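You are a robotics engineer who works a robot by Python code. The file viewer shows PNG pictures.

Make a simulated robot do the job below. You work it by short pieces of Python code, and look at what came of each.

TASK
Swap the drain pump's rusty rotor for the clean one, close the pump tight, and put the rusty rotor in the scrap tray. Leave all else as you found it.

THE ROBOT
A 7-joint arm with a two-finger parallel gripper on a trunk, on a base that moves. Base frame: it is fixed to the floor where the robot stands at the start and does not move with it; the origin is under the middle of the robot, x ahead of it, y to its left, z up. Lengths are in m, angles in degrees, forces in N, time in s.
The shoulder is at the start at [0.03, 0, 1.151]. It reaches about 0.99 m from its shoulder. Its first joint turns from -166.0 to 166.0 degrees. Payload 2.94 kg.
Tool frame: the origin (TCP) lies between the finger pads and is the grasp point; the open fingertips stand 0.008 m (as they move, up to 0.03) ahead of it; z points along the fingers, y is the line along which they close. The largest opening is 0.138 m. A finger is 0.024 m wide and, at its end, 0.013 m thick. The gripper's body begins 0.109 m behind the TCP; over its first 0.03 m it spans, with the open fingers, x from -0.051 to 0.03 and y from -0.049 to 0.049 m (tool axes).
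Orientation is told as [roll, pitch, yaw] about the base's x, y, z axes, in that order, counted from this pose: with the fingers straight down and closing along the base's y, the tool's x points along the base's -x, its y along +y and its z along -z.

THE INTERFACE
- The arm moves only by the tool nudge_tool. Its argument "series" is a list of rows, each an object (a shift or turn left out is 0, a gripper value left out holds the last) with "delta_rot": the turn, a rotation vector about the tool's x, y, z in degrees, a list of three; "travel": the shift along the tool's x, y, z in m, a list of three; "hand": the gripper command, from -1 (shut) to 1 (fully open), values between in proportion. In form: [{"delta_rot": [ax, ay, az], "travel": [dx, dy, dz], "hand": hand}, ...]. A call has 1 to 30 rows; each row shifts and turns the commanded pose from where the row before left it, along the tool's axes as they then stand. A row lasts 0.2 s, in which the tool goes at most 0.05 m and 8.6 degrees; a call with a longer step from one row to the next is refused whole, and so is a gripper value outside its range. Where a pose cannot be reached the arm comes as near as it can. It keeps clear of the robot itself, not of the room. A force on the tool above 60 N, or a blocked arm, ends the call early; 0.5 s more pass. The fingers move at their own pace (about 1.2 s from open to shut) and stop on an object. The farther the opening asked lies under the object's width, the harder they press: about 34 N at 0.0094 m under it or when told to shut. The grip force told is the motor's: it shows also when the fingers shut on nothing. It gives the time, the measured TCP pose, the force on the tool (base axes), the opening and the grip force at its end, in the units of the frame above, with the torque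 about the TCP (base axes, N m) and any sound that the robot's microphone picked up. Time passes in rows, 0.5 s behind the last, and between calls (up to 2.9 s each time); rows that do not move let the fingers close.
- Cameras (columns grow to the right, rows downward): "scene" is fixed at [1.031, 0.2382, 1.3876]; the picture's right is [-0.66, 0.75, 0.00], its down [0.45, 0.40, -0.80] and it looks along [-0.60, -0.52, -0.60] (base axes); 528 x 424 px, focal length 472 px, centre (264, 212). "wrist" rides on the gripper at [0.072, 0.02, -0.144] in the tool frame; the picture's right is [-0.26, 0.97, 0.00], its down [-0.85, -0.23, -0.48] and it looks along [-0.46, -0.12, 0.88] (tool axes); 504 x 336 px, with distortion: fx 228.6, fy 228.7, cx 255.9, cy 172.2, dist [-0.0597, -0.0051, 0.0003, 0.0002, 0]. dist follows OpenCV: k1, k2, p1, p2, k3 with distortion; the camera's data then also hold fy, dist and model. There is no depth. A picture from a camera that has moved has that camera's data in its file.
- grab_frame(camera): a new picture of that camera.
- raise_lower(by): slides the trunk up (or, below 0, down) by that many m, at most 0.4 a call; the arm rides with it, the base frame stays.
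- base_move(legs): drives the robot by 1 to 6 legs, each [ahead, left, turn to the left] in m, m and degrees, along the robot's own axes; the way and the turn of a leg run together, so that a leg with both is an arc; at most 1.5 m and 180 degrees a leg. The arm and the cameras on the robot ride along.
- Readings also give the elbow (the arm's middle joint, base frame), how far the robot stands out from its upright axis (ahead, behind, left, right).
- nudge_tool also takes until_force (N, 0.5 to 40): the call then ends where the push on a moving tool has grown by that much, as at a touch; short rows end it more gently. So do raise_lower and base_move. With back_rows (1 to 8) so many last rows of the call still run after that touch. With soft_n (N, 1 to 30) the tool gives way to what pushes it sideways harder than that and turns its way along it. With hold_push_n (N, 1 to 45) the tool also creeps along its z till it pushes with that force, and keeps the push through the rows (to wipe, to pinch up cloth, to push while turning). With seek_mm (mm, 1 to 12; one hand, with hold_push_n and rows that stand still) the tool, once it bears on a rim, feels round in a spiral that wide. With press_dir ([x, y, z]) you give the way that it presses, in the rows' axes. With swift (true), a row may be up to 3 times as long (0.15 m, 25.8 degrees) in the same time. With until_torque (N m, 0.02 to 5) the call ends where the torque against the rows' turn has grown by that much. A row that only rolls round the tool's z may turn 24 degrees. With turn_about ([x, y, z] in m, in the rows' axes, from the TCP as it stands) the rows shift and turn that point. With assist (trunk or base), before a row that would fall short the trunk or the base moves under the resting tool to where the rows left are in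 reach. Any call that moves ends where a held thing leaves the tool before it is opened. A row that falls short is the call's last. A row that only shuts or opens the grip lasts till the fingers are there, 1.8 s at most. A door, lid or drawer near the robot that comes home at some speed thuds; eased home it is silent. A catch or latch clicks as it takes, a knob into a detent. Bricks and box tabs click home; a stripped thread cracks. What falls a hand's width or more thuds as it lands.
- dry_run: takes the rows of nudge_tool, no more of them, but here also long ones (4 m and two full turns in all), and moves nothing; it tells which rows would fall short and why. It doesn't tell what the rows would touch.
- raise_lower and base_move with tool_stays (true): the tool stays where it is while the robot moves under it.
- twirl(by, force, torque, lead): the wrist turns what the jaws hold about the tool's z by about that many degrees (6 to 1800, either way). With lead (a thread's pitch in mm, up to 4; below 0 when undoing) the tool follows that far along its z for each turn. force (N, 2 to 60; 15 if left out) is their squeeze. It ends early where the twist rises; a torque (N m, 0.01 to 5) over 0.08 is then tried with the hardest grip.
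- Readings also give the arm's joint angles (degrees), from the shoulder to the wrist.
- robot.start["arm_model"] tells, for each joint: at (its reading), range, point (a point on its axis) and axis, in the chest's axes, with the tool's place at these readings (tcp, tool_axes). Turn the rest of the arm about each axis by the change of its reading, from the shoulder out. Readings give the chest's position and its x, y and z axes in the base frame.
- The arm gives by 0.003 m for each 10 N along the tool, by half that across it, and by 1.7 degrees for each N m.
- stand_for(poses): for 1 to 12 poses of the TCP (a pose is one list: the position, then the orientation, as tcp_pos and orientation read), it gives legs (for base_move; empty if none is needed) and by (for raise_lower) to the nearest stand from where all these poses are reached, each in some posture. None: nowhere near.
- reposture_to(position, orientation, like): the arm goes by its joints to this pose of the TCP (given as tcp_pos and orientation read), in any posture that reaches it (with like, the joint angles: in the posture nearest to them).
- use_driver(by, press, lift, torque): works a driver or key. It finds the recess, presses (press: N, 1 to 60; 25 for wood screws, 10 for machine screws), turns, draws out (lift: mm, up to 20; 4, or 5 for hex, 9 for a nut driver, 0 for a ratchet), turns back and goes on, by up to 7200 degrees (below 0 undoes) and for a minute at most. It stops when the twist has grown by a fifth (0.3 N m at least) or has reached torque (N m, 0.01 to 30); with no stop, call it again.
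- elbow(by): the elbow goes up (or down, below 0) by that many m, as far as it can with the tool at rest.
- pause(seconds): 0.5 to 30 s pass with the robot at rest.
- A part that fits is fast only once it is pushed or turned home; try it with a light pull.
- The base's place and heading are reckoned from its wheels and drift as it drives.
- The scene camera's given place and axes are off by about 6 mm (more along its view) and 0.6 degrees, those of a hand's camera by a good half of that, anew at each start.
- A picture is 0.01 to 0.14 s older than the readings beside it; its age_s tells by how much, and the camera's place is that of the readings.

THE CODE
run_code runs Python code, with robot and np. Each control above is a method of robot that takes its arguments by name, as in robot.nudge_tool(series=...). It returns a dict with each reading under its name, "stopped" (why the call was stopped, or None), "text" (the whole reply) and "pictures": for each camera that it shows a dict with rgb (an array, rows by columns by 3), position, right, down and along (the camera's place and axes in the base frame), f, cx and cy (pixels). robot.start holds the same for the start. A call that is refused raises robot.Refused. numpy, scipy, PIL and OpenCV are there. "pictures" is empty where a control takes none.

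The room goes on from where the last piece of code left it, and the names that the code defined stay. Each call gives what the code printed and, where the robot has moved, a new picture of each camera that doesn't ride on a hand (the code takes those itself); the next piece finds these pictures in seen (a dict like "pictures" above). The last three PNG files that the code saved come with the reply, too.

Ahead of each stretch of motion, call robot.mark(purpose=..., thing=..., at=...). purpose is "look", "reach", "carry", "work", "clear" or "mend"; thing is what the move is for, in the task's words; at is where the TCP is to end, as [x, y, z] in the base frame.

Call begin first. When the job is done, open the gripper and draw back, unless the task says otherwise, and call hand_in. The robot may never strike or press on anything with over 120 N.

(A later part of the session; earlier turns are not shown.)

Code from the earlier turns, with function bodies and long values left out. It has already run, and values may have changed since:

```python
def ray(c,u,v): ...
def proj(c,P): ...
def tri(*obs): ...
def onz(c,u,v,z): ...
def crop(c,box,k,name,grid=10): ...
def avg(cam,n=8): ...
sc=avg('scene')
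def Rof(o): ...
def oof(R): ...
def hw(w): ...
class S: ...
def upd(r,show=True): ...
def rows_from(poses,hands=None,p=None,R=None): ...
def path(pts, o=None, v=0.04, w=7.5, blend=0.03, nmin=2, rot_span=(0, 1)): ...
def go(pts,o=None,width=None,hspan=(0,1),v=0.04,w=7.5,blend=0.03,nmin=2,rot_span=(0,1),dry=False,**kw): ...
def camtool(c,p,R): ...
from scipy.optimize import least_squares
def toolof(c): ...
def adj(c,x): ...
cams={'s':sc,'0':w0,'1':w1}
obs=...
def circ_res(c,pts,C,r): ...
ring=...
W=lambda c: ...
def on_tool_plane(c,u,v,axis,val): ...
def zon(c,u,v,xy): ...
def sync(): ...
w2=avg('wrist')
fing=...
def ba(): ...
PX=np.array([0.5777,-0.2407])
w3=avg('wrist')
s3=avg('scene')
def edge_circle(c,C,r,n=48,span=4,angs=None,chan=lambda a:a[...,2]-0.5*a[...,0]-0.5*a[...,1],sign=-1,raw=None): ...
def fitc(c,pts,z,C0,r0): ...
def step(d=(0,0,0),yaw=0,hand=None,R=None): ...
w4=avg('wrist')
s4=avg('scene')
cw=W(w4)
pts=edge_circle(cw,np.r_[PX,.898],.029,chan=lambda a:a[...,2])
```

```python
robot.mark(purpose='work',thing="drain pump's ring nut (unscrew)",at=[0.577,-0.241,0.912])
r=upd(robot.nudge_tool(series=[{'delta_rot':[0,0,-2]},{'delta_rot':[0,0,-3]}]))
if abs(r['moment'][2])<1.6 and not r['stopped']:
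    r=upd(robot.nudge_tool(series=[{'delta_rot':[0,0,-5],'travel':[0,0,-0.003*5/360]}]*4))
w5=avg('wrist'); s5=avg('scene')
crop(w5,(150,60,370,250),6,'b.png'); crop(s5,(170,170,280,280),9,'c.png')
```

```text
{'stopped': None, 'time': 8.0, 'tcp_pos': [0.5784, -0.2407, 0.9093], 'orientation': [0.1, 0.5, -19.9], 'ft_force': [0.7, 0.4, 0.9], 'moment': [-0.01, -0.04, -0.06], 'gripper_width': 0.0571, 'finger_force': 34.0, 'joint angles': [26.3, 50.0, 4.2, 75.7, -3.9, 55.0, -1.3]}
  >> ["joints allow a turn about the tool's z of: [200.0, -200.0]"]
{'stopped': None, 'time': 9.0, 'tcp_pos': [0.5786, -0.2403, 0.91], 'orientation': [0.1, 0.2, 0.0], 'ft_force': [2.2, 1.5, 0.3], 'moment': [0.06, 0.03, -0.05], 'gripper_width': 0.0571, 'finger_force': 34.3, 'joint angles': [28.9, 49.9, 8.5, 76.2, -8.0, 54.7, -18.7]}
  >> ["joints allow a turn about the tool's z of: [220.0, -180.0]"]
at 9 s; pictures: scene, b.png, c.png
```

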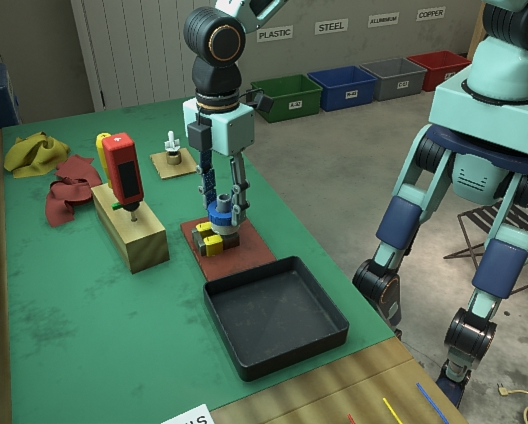

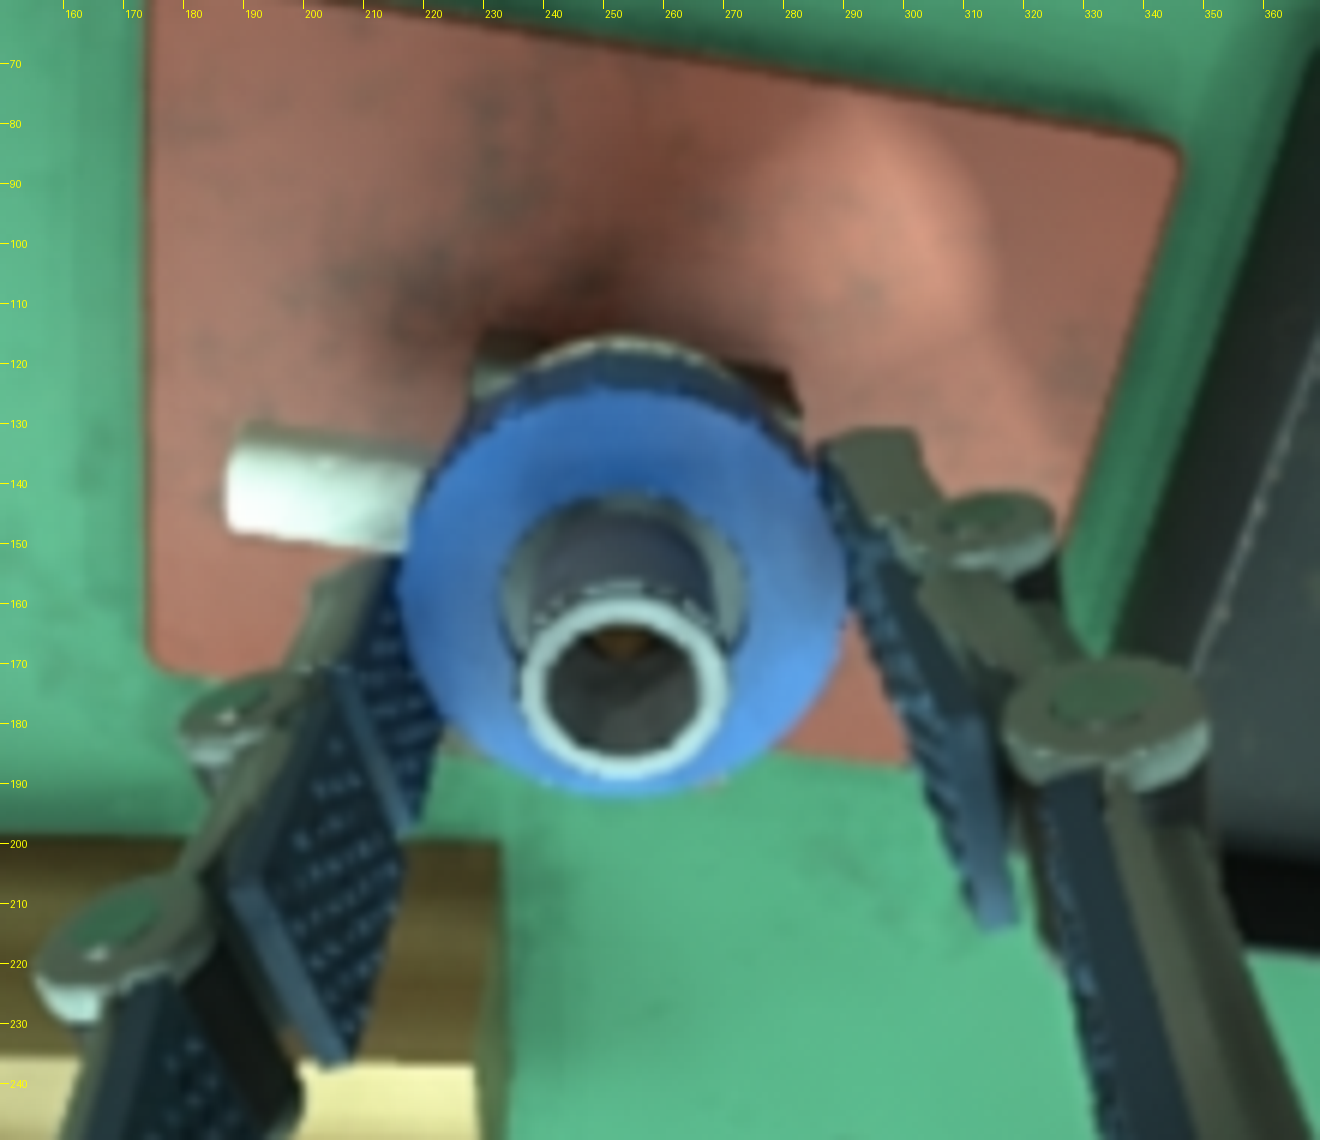

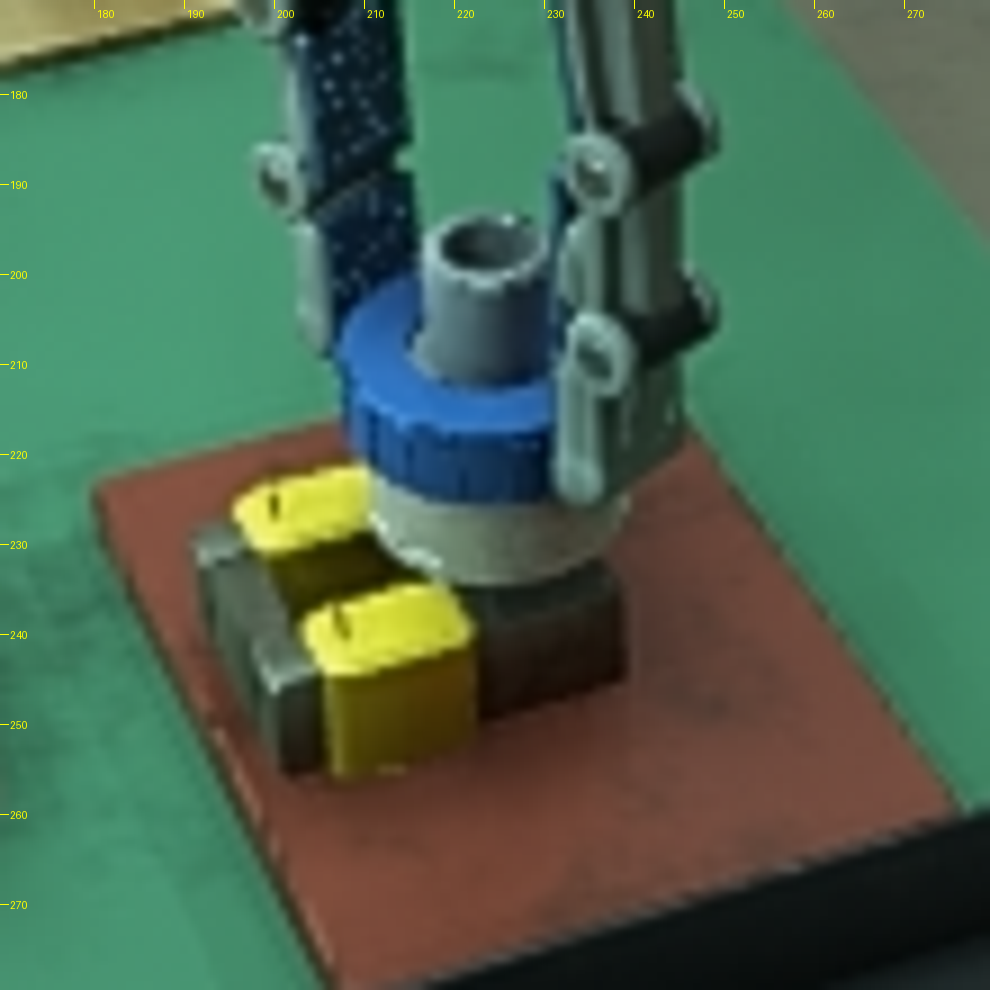

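```python
robot.mark(purpose='work',thing="drain pump's ring nut (unscrew)",at=[0.577,-0.241,0.92])
r=upd(robot.twirl(by=-900,force=20,lead=-3))
sync(); w6=avg('wrist'); s6=avg('scene')
crop(w6,(150,60,370,250),6,'b.png'); crop(s6,(170,150,280,280),9,'c.png')
```

```text
{'stopped': 'it has come off its thread and is still held', 'time': 52.6, 'tcp_pos': [0.5771, -0.2411, 0.9211], 'orientation': [0.4, -0.2, 160.6], 'ft_force': [-0.9, 0.4, 0.4], 'moment': [0.0, 0.01, -0.03], 'gripper_width': 0.0571, 'finger_force': 33.6, 'joint angles': [44.9, 53.9, 36.3, 76.5, -33.8, 60.6, -163.8]}
  >> ['fingers rolled: -700.0', 'strokes: 5', 'stopped: it has come off its thread and is still held']
at [ 0.5762 -0.2413  0.9225] [  0.38  -0.19 160.61]
at 53 s; pictures: scene, b.png, c.png
```

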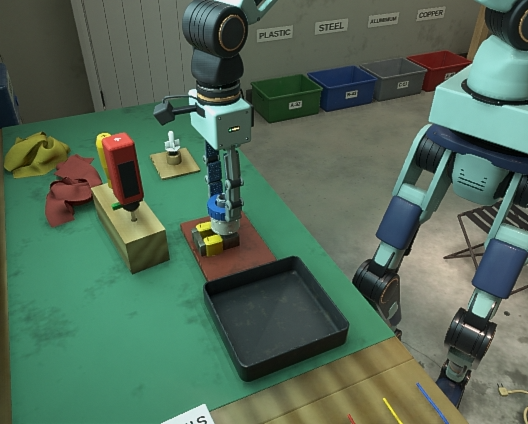

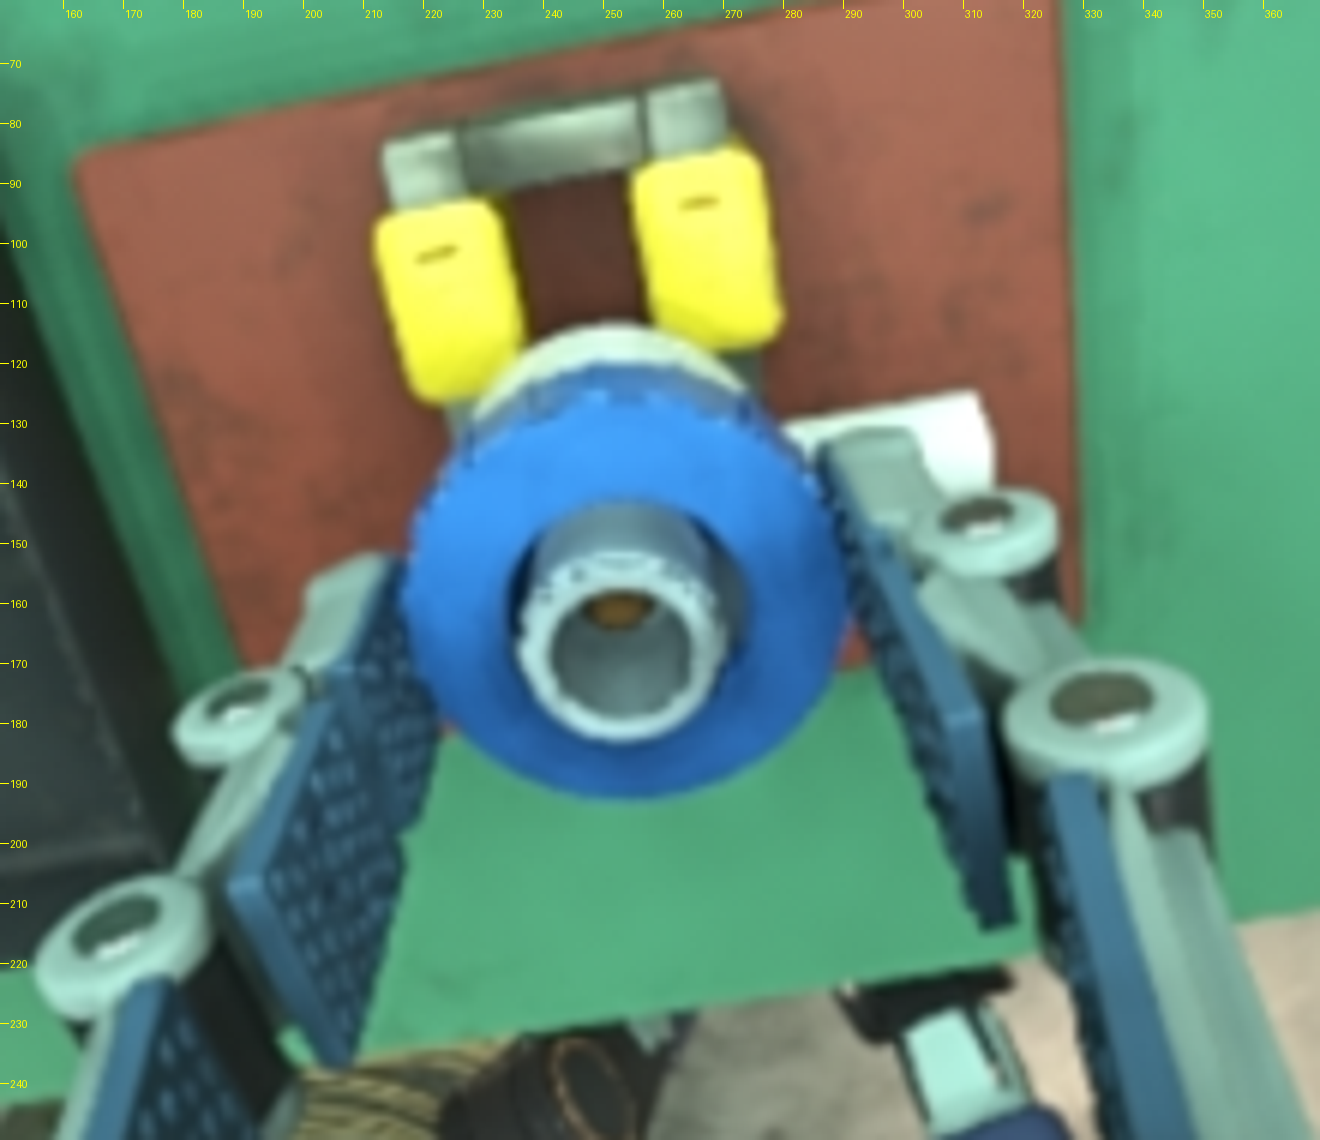

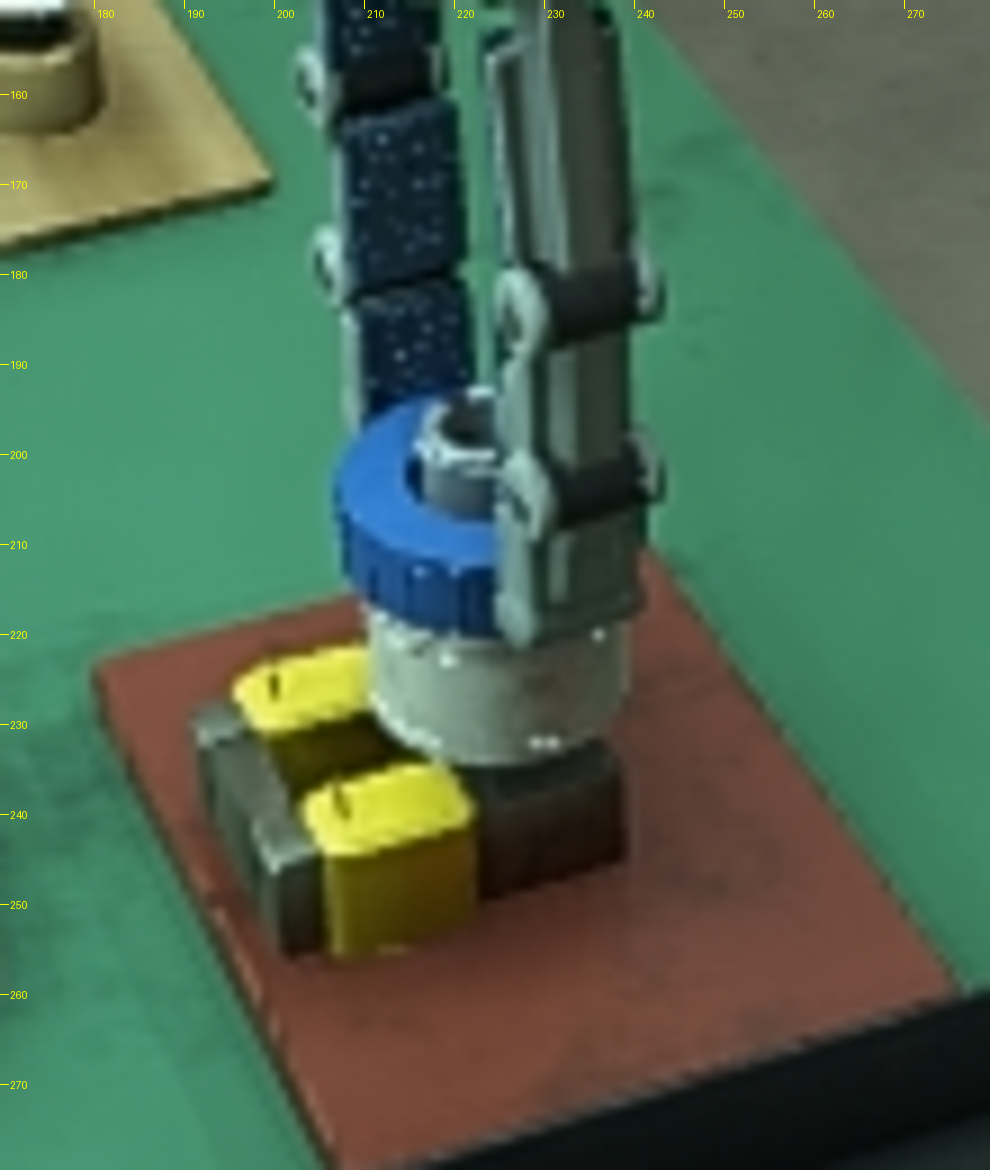

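```python
gray=lambda a:a.mean(-1)
def spig(c,z=.920,C=None):
    cw=W(c); C=PX if C is None else C
    for it in range(2):
        pts=edge_circle(cw,np.r_[C,z],.0093,span=2.5,chan=gray,sign=1); (x,y,rr),e=fitc(cw,pts,z,C,.0093); C=np.array([x,y])
    return proj(cw,np.r_[C,z]),C,rr,e
for k,c in zip('23456',(w2,w3,w4,w5,w6)):
    uv,C,rr,e=spig(c); print(k,uv.round(2),C,rr,e); cams[k]=c; obs['spig'][k]=tuple(uv)
crop(w6,(0,0,504,336),3,'a.png',grid=20); crop(w5,(0,0,504,336),3,'b.png',grid=20)
```

```text
2 [259.61 152.07] [ 0.578  -0.2406] 0.0089 0.13
3 [251.53 178.08] [ 0.5768 -0.2412] 0.0091 0.11
4 [253.21 174.84] [ 0.5767 -0.2406] 0.0089 0.11
5 [253.38 174.85] [ 0.5787 -0.241 ] 0.0091 0.1
6 [253.26 168.82] [ 0.5751 -0.2407] 0.0091 0.18
at 53 s; pictures: a.png, b.png
```

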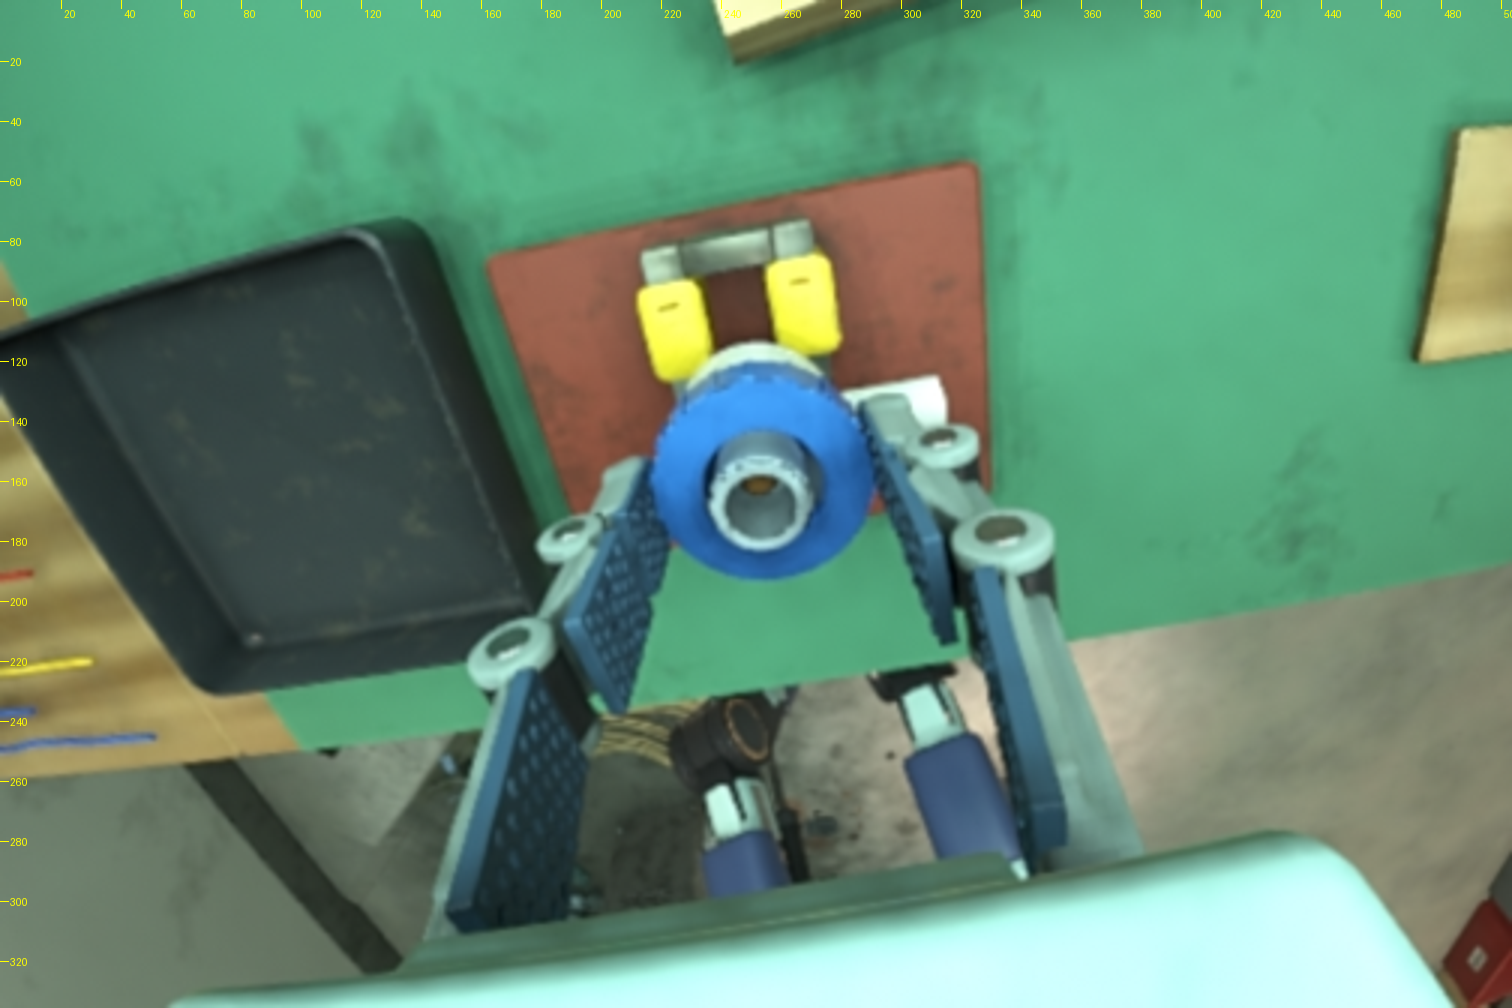

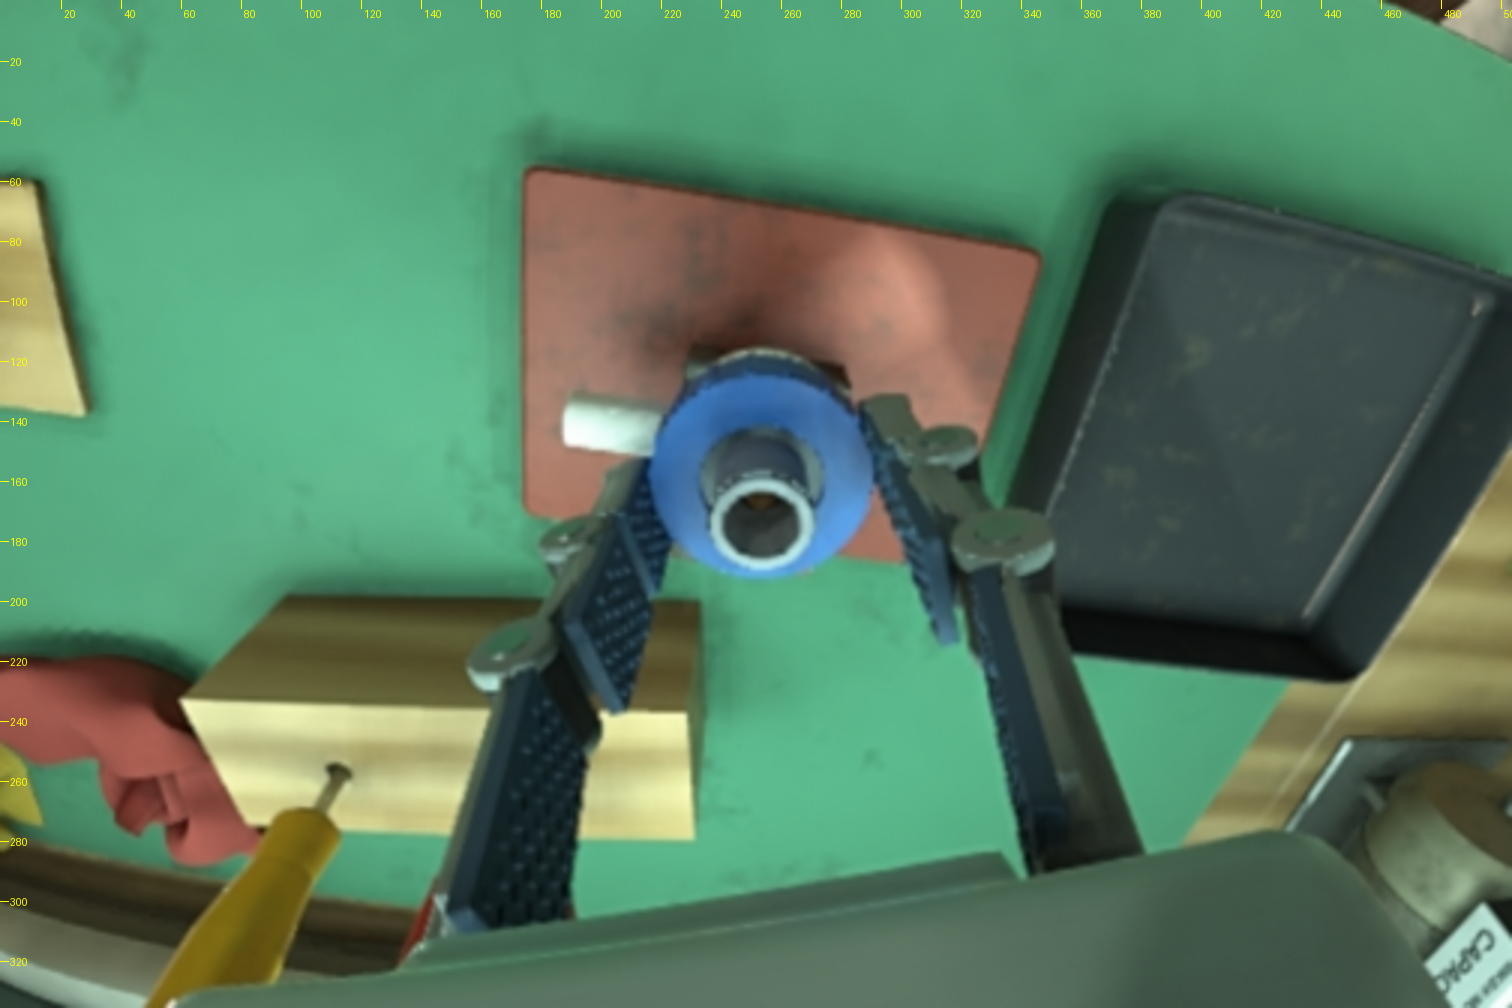

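```python
obs['B']['5']=(12.7,60); obs['C']['5']=(28.7,138.3); obs['B']['6']=(472.7,120); obs['C']['6']=(486,43)
obs['b1']['5']=(228.3,237); obs['b2']['5']=(231,279.3); obs['b4']['5']=(232.7,200); obs['b4']['6']=(245,21); obs['b1']['6']=(242.5,11.5); obs['h2']['5']=(112.7,257)
obs['r2']['5']=(174.3,55); obs['r3']['5']=(347.3,84.3); obs['r1']['5']=(174,171.5); obs['r1']['6']=(325.7,53)
obs['b5']={'1':(207.7,248),'5':(60,232.7)}; obs['b6']={'1':(214.3,220.5),'5':(95.3,198)}
def ba():
    names=list(obs); P0=[tri(*[(cams[k],*uv) for k,uv in obs[n].items()])[0] for n in names]; m=len(names); nf=len(fing)
    wk=[k for k in cams if k[0]!='s']; tp=[toolof(c) for c,_,_ in fing]
    def f(x):
        cs={k:adj(c,x[:6] if k[0]=='s' else x[6:12]) for k,c in cams.items()}; r=[]
        y=x[16+3*m:16+3*m+2+nf]; dd=x[16+3*m+2+nf:].reshape(-1,3)
        for k,d in zip(wk,dd): cs[k]['position']=cs[k]['position']+d
        for i,n in enumerate(names):
            for k,uv in obs[n].items(): r+=list((proj(cs[k],x[16+3*i:19+3*i])-uv)/(0.25 if n=='spig' else 0.6))
        for k,pts in ring.items(): r+=list(np.array(circ_res(cs[k],pts,x[12:15],x[15]))/0.6)
        for j,(c,wd,l) in enumerate(fing):
            p,R=tp[j]; cw=adj(c,x[6:12])
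            for k,uv,sx,sy in l:
                r+=list((proj(cw if k=='w' else cs['s'],p+R@[sx*y[0],sy*(wd/2+y[1]),y[2+j]])-uv)/(0.5 if k=='w' else .7))
        return np.r_[r,x[:3]/[.004,.004,.008],x[3:6]/np.radians(.45),x[6:9]/.0025,x[9:12]/np.radians(.25),y[1]/.001,dd.ravel()/.0006]
    o=least_squares(f,np.r_[np.zeros(12),.578,-.244,.896,.03,np.ravel(P0),.012,0,[.022]*nf,np.zeros(3*len(wk))],loss='soft_l1',x_scale=.01); x=o.x
    sd=np.sqrt(np.diag(np.linalg.inv(o.jac.T@o.jac)))
    print('scene',x[:3].round(4),np.degrees(x[3:6]).round(2),'wrist',x[6:9].round(4),np.degrees(x[9:12]).round(2),'rms',np.sqrt(np.mean(o.fun**2)).round(2))
    print('ring',x[12:16].round(4),sd[12:16].round(4),'fingers',x[16+3*m:16+3*m+2+nf].round(4))
    PT={n:x[16+3*i:19+3*i] for i,n in enumerate(names)}
    print({n:p.round(4).tolist() for n,p in PT.items()})
    return x,PT
X,PT=ba(); scA=adj(sc,X[:6])
RING=np.array([0.448,-0.357]); COV=np.array([0.530,-0.395])
print(proj(scA,[*RING,.808]),proj(scA,[*COV,.808]))
ps=path([[S.p[0],S.p[1],0.985],[*RING,0.985],[*RING,0.85]],None,v=0.03,blend=0.04); print(len(ps))
```

```text
scene [0.0035 0.0006 0.0088] [-0.16  0.2  -0.6 ] wrist [ 0.001  -0.0013 -0.0018] [0.03 0.3  0.1 ] rms 0.58
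ring [ 0.5764 -0.2406  0.8962  0.0288] [0.0005 0.0004 0.003  0.0002] fingers [0.0112 0.0002 0.0227 0.0245]
{'A': [0.3873, -0.5691, 0.8105], 'B': [0.431, -0.4691, 0.8091], 'C': [0.5127, -0.5049, 0.8106], 'D': [0.4679, -0.6053, 0.81], 'stem': [0.4496, -0.537, 0.8863], 'r1': [0.5989, -0.3432, 0.8196], 'r2': [0.4859, -0.2936, 0.8152], 'b1': [0.6661, -0.2937, 0.8737], 'b2': [0.7325, -0.3124, 0.8744], 'b3': [0.6814, -0.4958, 0.8735], 'b4': [0.6667, -0.2943, 0.8042], 'h': [0.6854, -0.3542, 0.873], 'tc': [0.1509, -0.7992, 0.8005], 'r3': [0.5554, -0.1389, 0.8208], 'h2': [0.6602, -0.4341, 0.875], 'spig': [0.5766, -0.2407, 0.918], 'b5': [0.6142, -0.4774, 0.8726], 'b6': [0.6141, -0.4763, 0.804]}
[229.90857706 191.88509837] [188.83483253 201.66740289]
15
at 53 s; pictures: none, as the robot has not moved
```

```python
PX=np.array([0.5765,-0.2407])
robot.mark(purpose='carry',thing="drain pump's ring nut",at=[*RING,0.833])
r=go([[S.p[0],S.p[1],0.988],[*RING,0.975],[*RING,0.845]],[0,0,45],v=0.025,w=8.4,blend=0.032,rot_span=(0.05,0.95))
if not r['stopped']:
    r=upd(robot.nudge_tool(series=[step((0,0,-0.003))]*7,until_force=3))
sync(); w7=avg('wrist'); s7=avg('scene')
crop(w7,(0,0,504,336),3,'b.png',grid=20); crop(s7,(170,140,280,280),9,'c.png')
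```

```text
{'stopped': None, 'time': 56.5, 'tcp_pos': [0.4473, -0.3592, 0.8458], 'orientation': [0.0, 0.0, 44.9], 'ft_force': [0.3, -0.4, 0.9], 'moment': [0.04, 0.0, 0.01], 'gripper_width': 0.0571, 'finger_force': 33.5, 'joint angles': [47.3, 49.9, 9.7, 89.9, -11.3, 41.2, -77.4]}
  >> ["joints allow a turn about the tool's z of: [300.0, -130.0]"]
{'stopped': "stopped in row 4: the force on the tool changed by as much as was asked; the commanded pose now lies on the row's line, as far along as the tool got", 'time': 57.9, 'tcp_pos': [0.4478, -0.3576, 0.8387], 'orientation': [0.0, 0.0, 45.0], 'ft_force': [-0.4, -0.6, 0.7], 'moment': [0.04, 0.0, 0.0], 'gripper_width': 0.0571, 'finger_force': 33.1, 'joint angles': [47.2, 50.8, 9.6, 89.6, -11.4, 40.6, -77.4]}
  >> ["joints allow a turn about the tool's z of: [300.0, -130.0]", "stopped in row 4: the force on the tool changed by as much as was asked; the commanded pose now lies on the row's line, as far along as the tool got"]
at [ 0.4468 -0.3579  0.8389] [ 0.06  0.05 45.03]
at 58 s; pictures: scene, b.png, c.png
```

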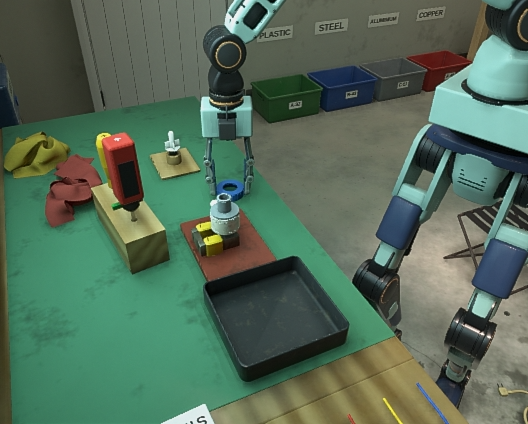

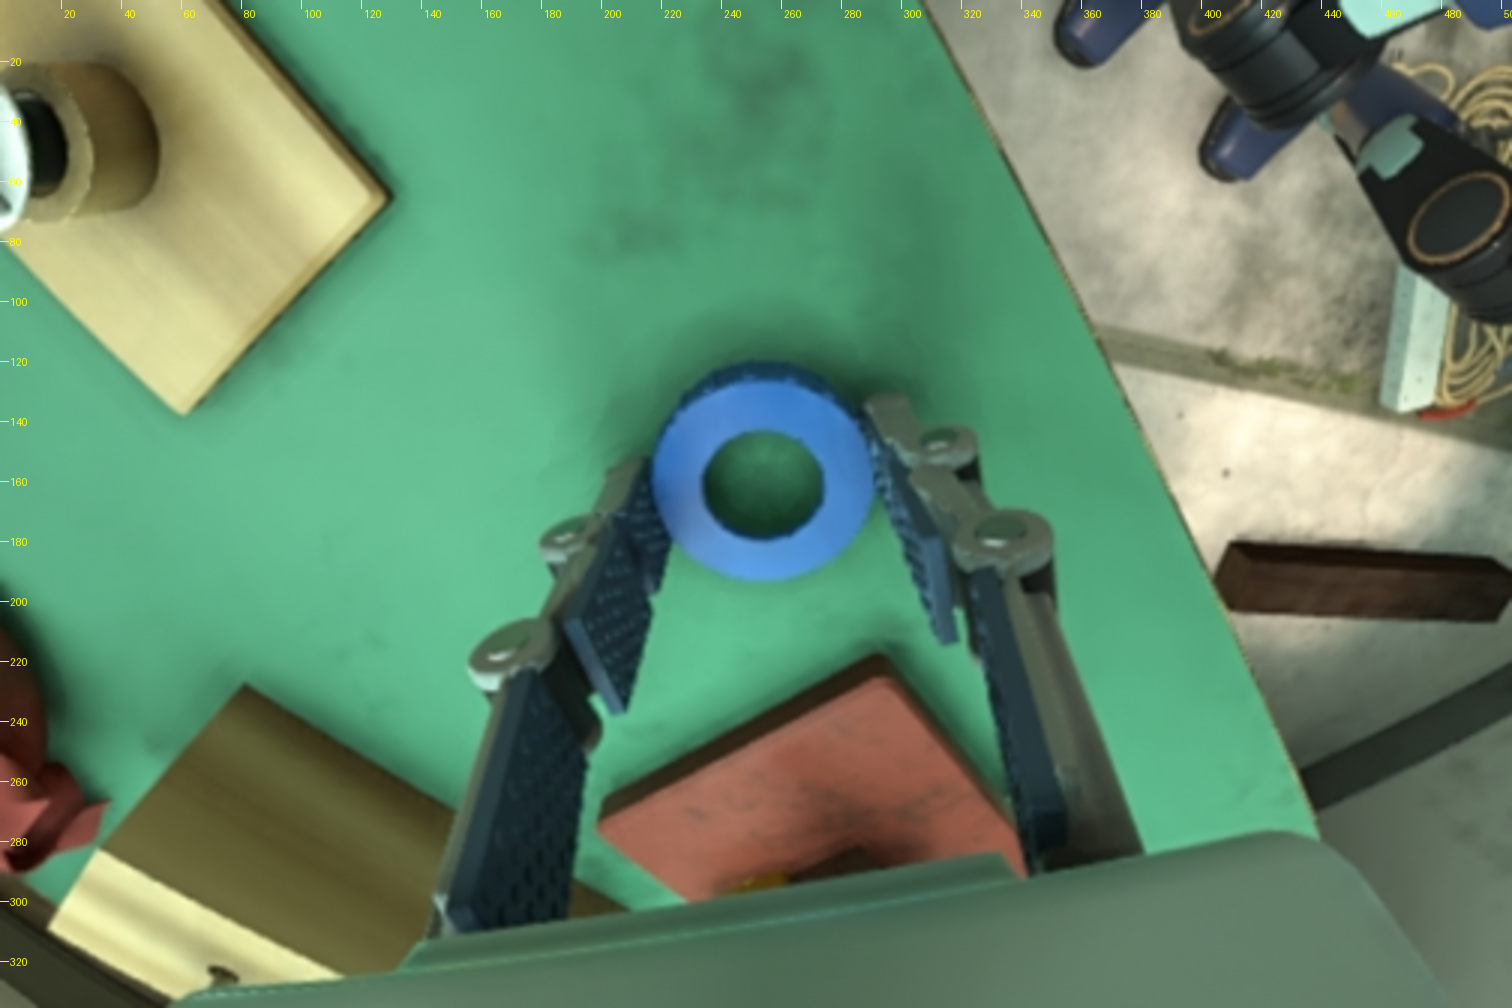

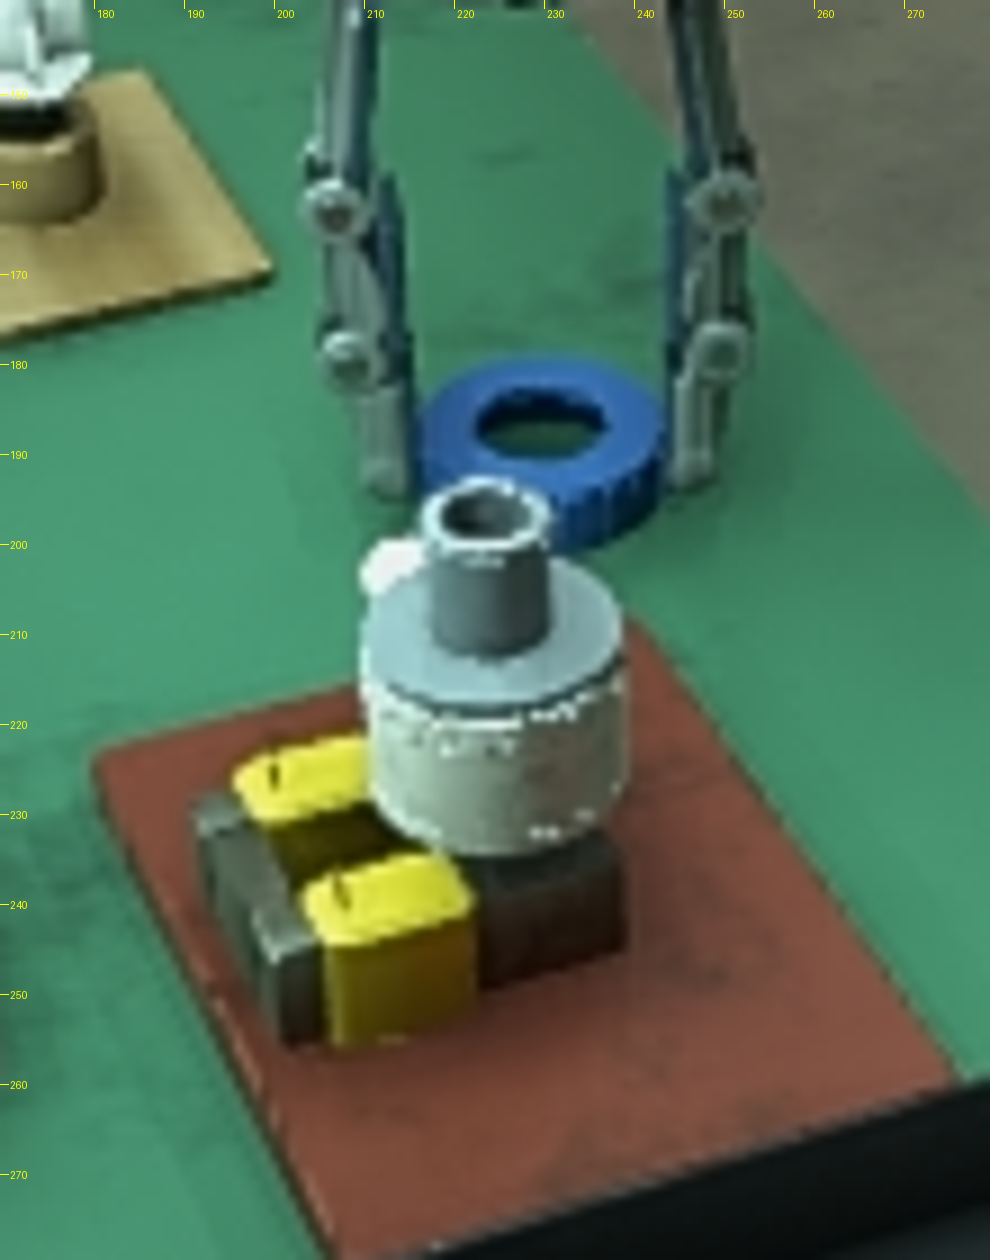

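```python
RINGp=S.p.copy()
robot.mark(purpose='clear',thing="drain pump's ring nut",at=[S.p[0],S.p[1],0.84])
r=upd(robot.nudge_tool(series=[{'hand':hw(0.072)}])); S.h=hw(0.072)
w8=avg('wrist',4); sync()
robot.mark(purpose='reach',thing="drain pump's cover",at=[*PX,0.925])
r=go([[S.p[0],S.p[1],0.965],[*PX,0.975],[*PX,0.925]],[0,0,45],width=0.042,hspan=(0.3,0.7),v=0.03,blend=0.035)
sync(); w9=avg('wrist'); s9=avg('scene')
print(spig(w9,.918))
crop(w9,(170,90,340,230),7,'b.png'); crop(s9,(170,140,280,280),9,'c.png')
```

```text
{'stopped': None, 'time': 58.5, 'tcp_pos': [0.4478, -0.3576, 0.8386], 'orientation': [0.0, 0.0, 45.0], 'ft_force': [0.5, -0.1, 0.1], 'moment': [0.01, -0.03, 0.01], 'gripper_width': 0.0723, 'finger_force': 0.1, 'joint angles': [47.2, 50.8, 9.6, 89.6, -11.4, 40.6, -77.4]}
  >> ['mean force: [-0.32, 0.1, 0.21]', "joints allow a turn about the tool's z of: [300.0, -130.0]"]
at [ 0.4467 -0.3579  0.8389] [ 0.07  0.05 45.03]
{'stopped': None, 'time': 61.7, 'tcp_pos': [0.5804, -0.24, 0.9241], 'orientation': [-0.2, 0.1, 45.0], 'ft_force': [0.9, 0.9, -0.1], 'moment': [0.01, 0.01, 0.0], 'gripper_width': 0.0425, 'finger_force': 0.1, 'joint angles': [30.6, 48.7, 11.6, 76.3, -10.7, 55.9, -61.8]}
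  >> ["joints allow a turn about the tool's z of: [270.0, -130.0]"]
at [ 0.5791 -0.2398  0.9254] [-1.200e-01  3.000e-02  4.497e+01]
(array([254.23401034, 164.39210239]), array([ 0.5775, -0.24  ]), np.float64(0.0089), np.float64(0.2))
at 62 s; pictures: scene, b.png, c.png
```

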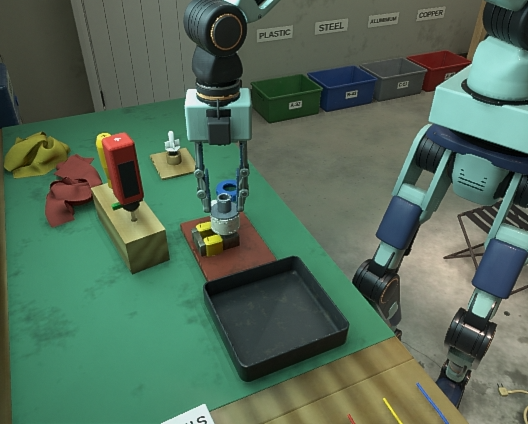

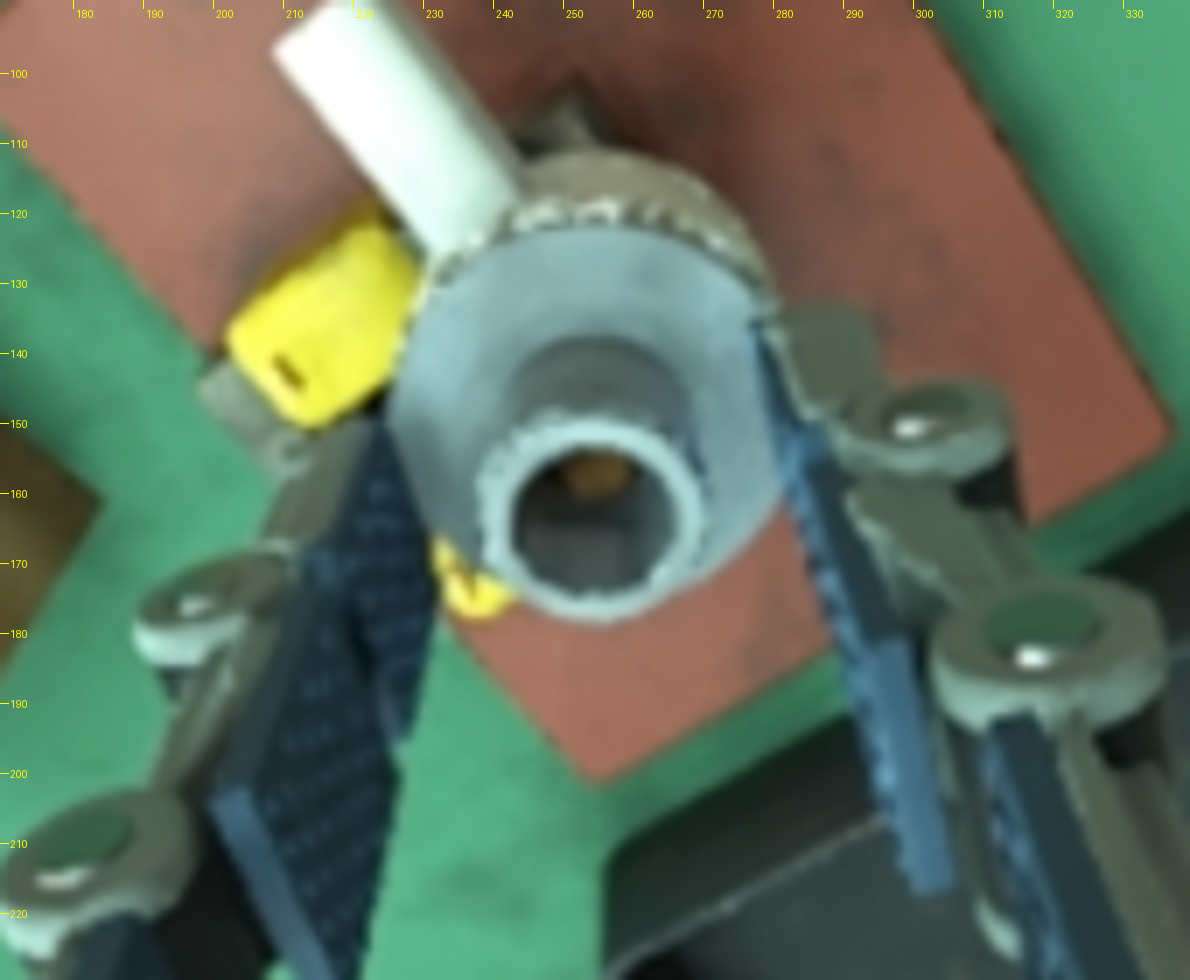

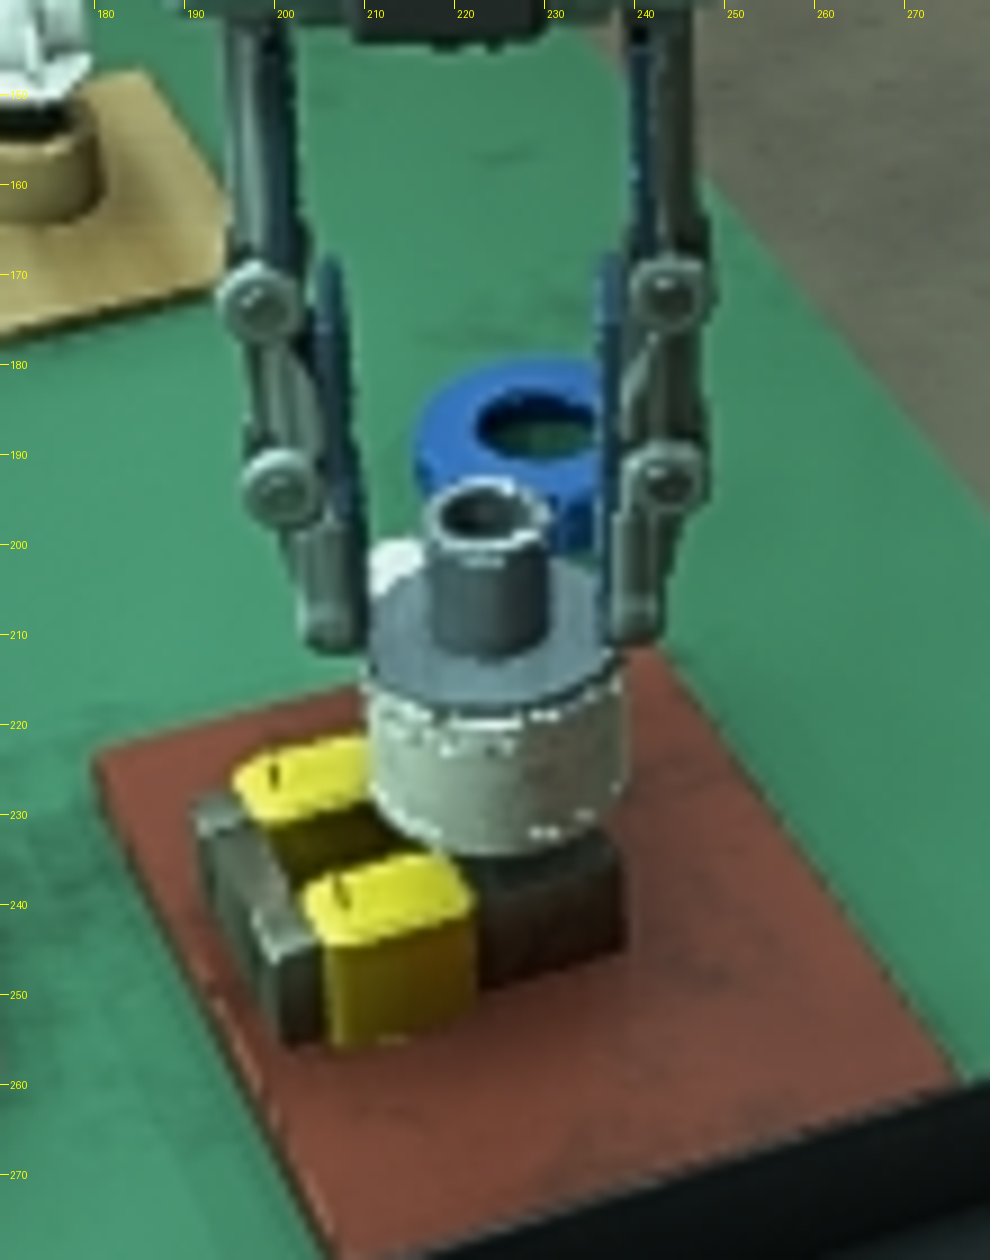

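```python
r=upd(robot.nudge_tool(series=[step((-0.0016,-0.0003,0),hand=hw(0.032)),{'hand':hw(0.014)},{}])); S.h=hw(0.014)
sync(); COVgrip=(S.p.copy(),S.R.copy()); w10=avg('wrist'); s10=avg('scene'); print(spig(w10,.918))
if 0.018<r['gripper_width']<0.028:
    robot.mark(purpose='carry',thing="drain pump's cover",at=[*COV,0.845])
    r=upd(robot.nudge_tool(series=[step((0,0,0.003))]*2+[step((0,0,0.005))]*9,until_force=25))
sync(); w11=avg('wrist'); s11=avg('scene')
crop(w11,(170,60,340,230),7,'b.png'); crop(s11,(170,140,280,280),9,'c.png')
```

```text
{'stopped': None, 'time': 62.6, 'tcp_pos': [0.5779, -0.2404, 0.9248], 'orientation': [-0.2, 0.1, 45.0], 'ft_force': [1.0, 0.2, -0.2], 'moment': [0.01, -0.02, -0.02], 'gripper_width': 0.024, 'finger_force': 28.5, 'joint angles': [30.7, 48.5, 11.6, 76.7, -10.7, 55.7, -61.9]}
  >> ['mean force: [0.42, 0.21, 0.2]', "joints allow a turn about the tool's z of: [270.0, -130.0]"]
at [ 0.5774 -0.2402  0.9246] [-2.600e-01  1.000e-02  4.503e+01]
(array([253.17120998, 165.90784839]), array([ 0.5769, -0.2406]), np.float64(0.0089), np.float64(0.21))
{'stopped': None, 'time': 65.2, 'tcp_pos': [0.5775, -0.2402, 0.973], 'orientation': [-0.2, 0.1, 45.0], 'ft_force': [0.9, 1.0, -0.6], 'moment': [0.0, 0.03, -0.01], 'gripper_width': 0.024, 'finger_force': 28.4, 'joint angles': [31.0, 44.6, 12.2, 75.3, -9.9, 60.9, -62.4]}
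  >> ["joints allow a turn about the tool's z of: [270.0, -130.0]"]
at [ 0.5771 -0.2389  0.9736] [-2.600e-01 -3.000e-02  4.501e+01]
at 65 s; pictures: scene, b.png, c.png
```

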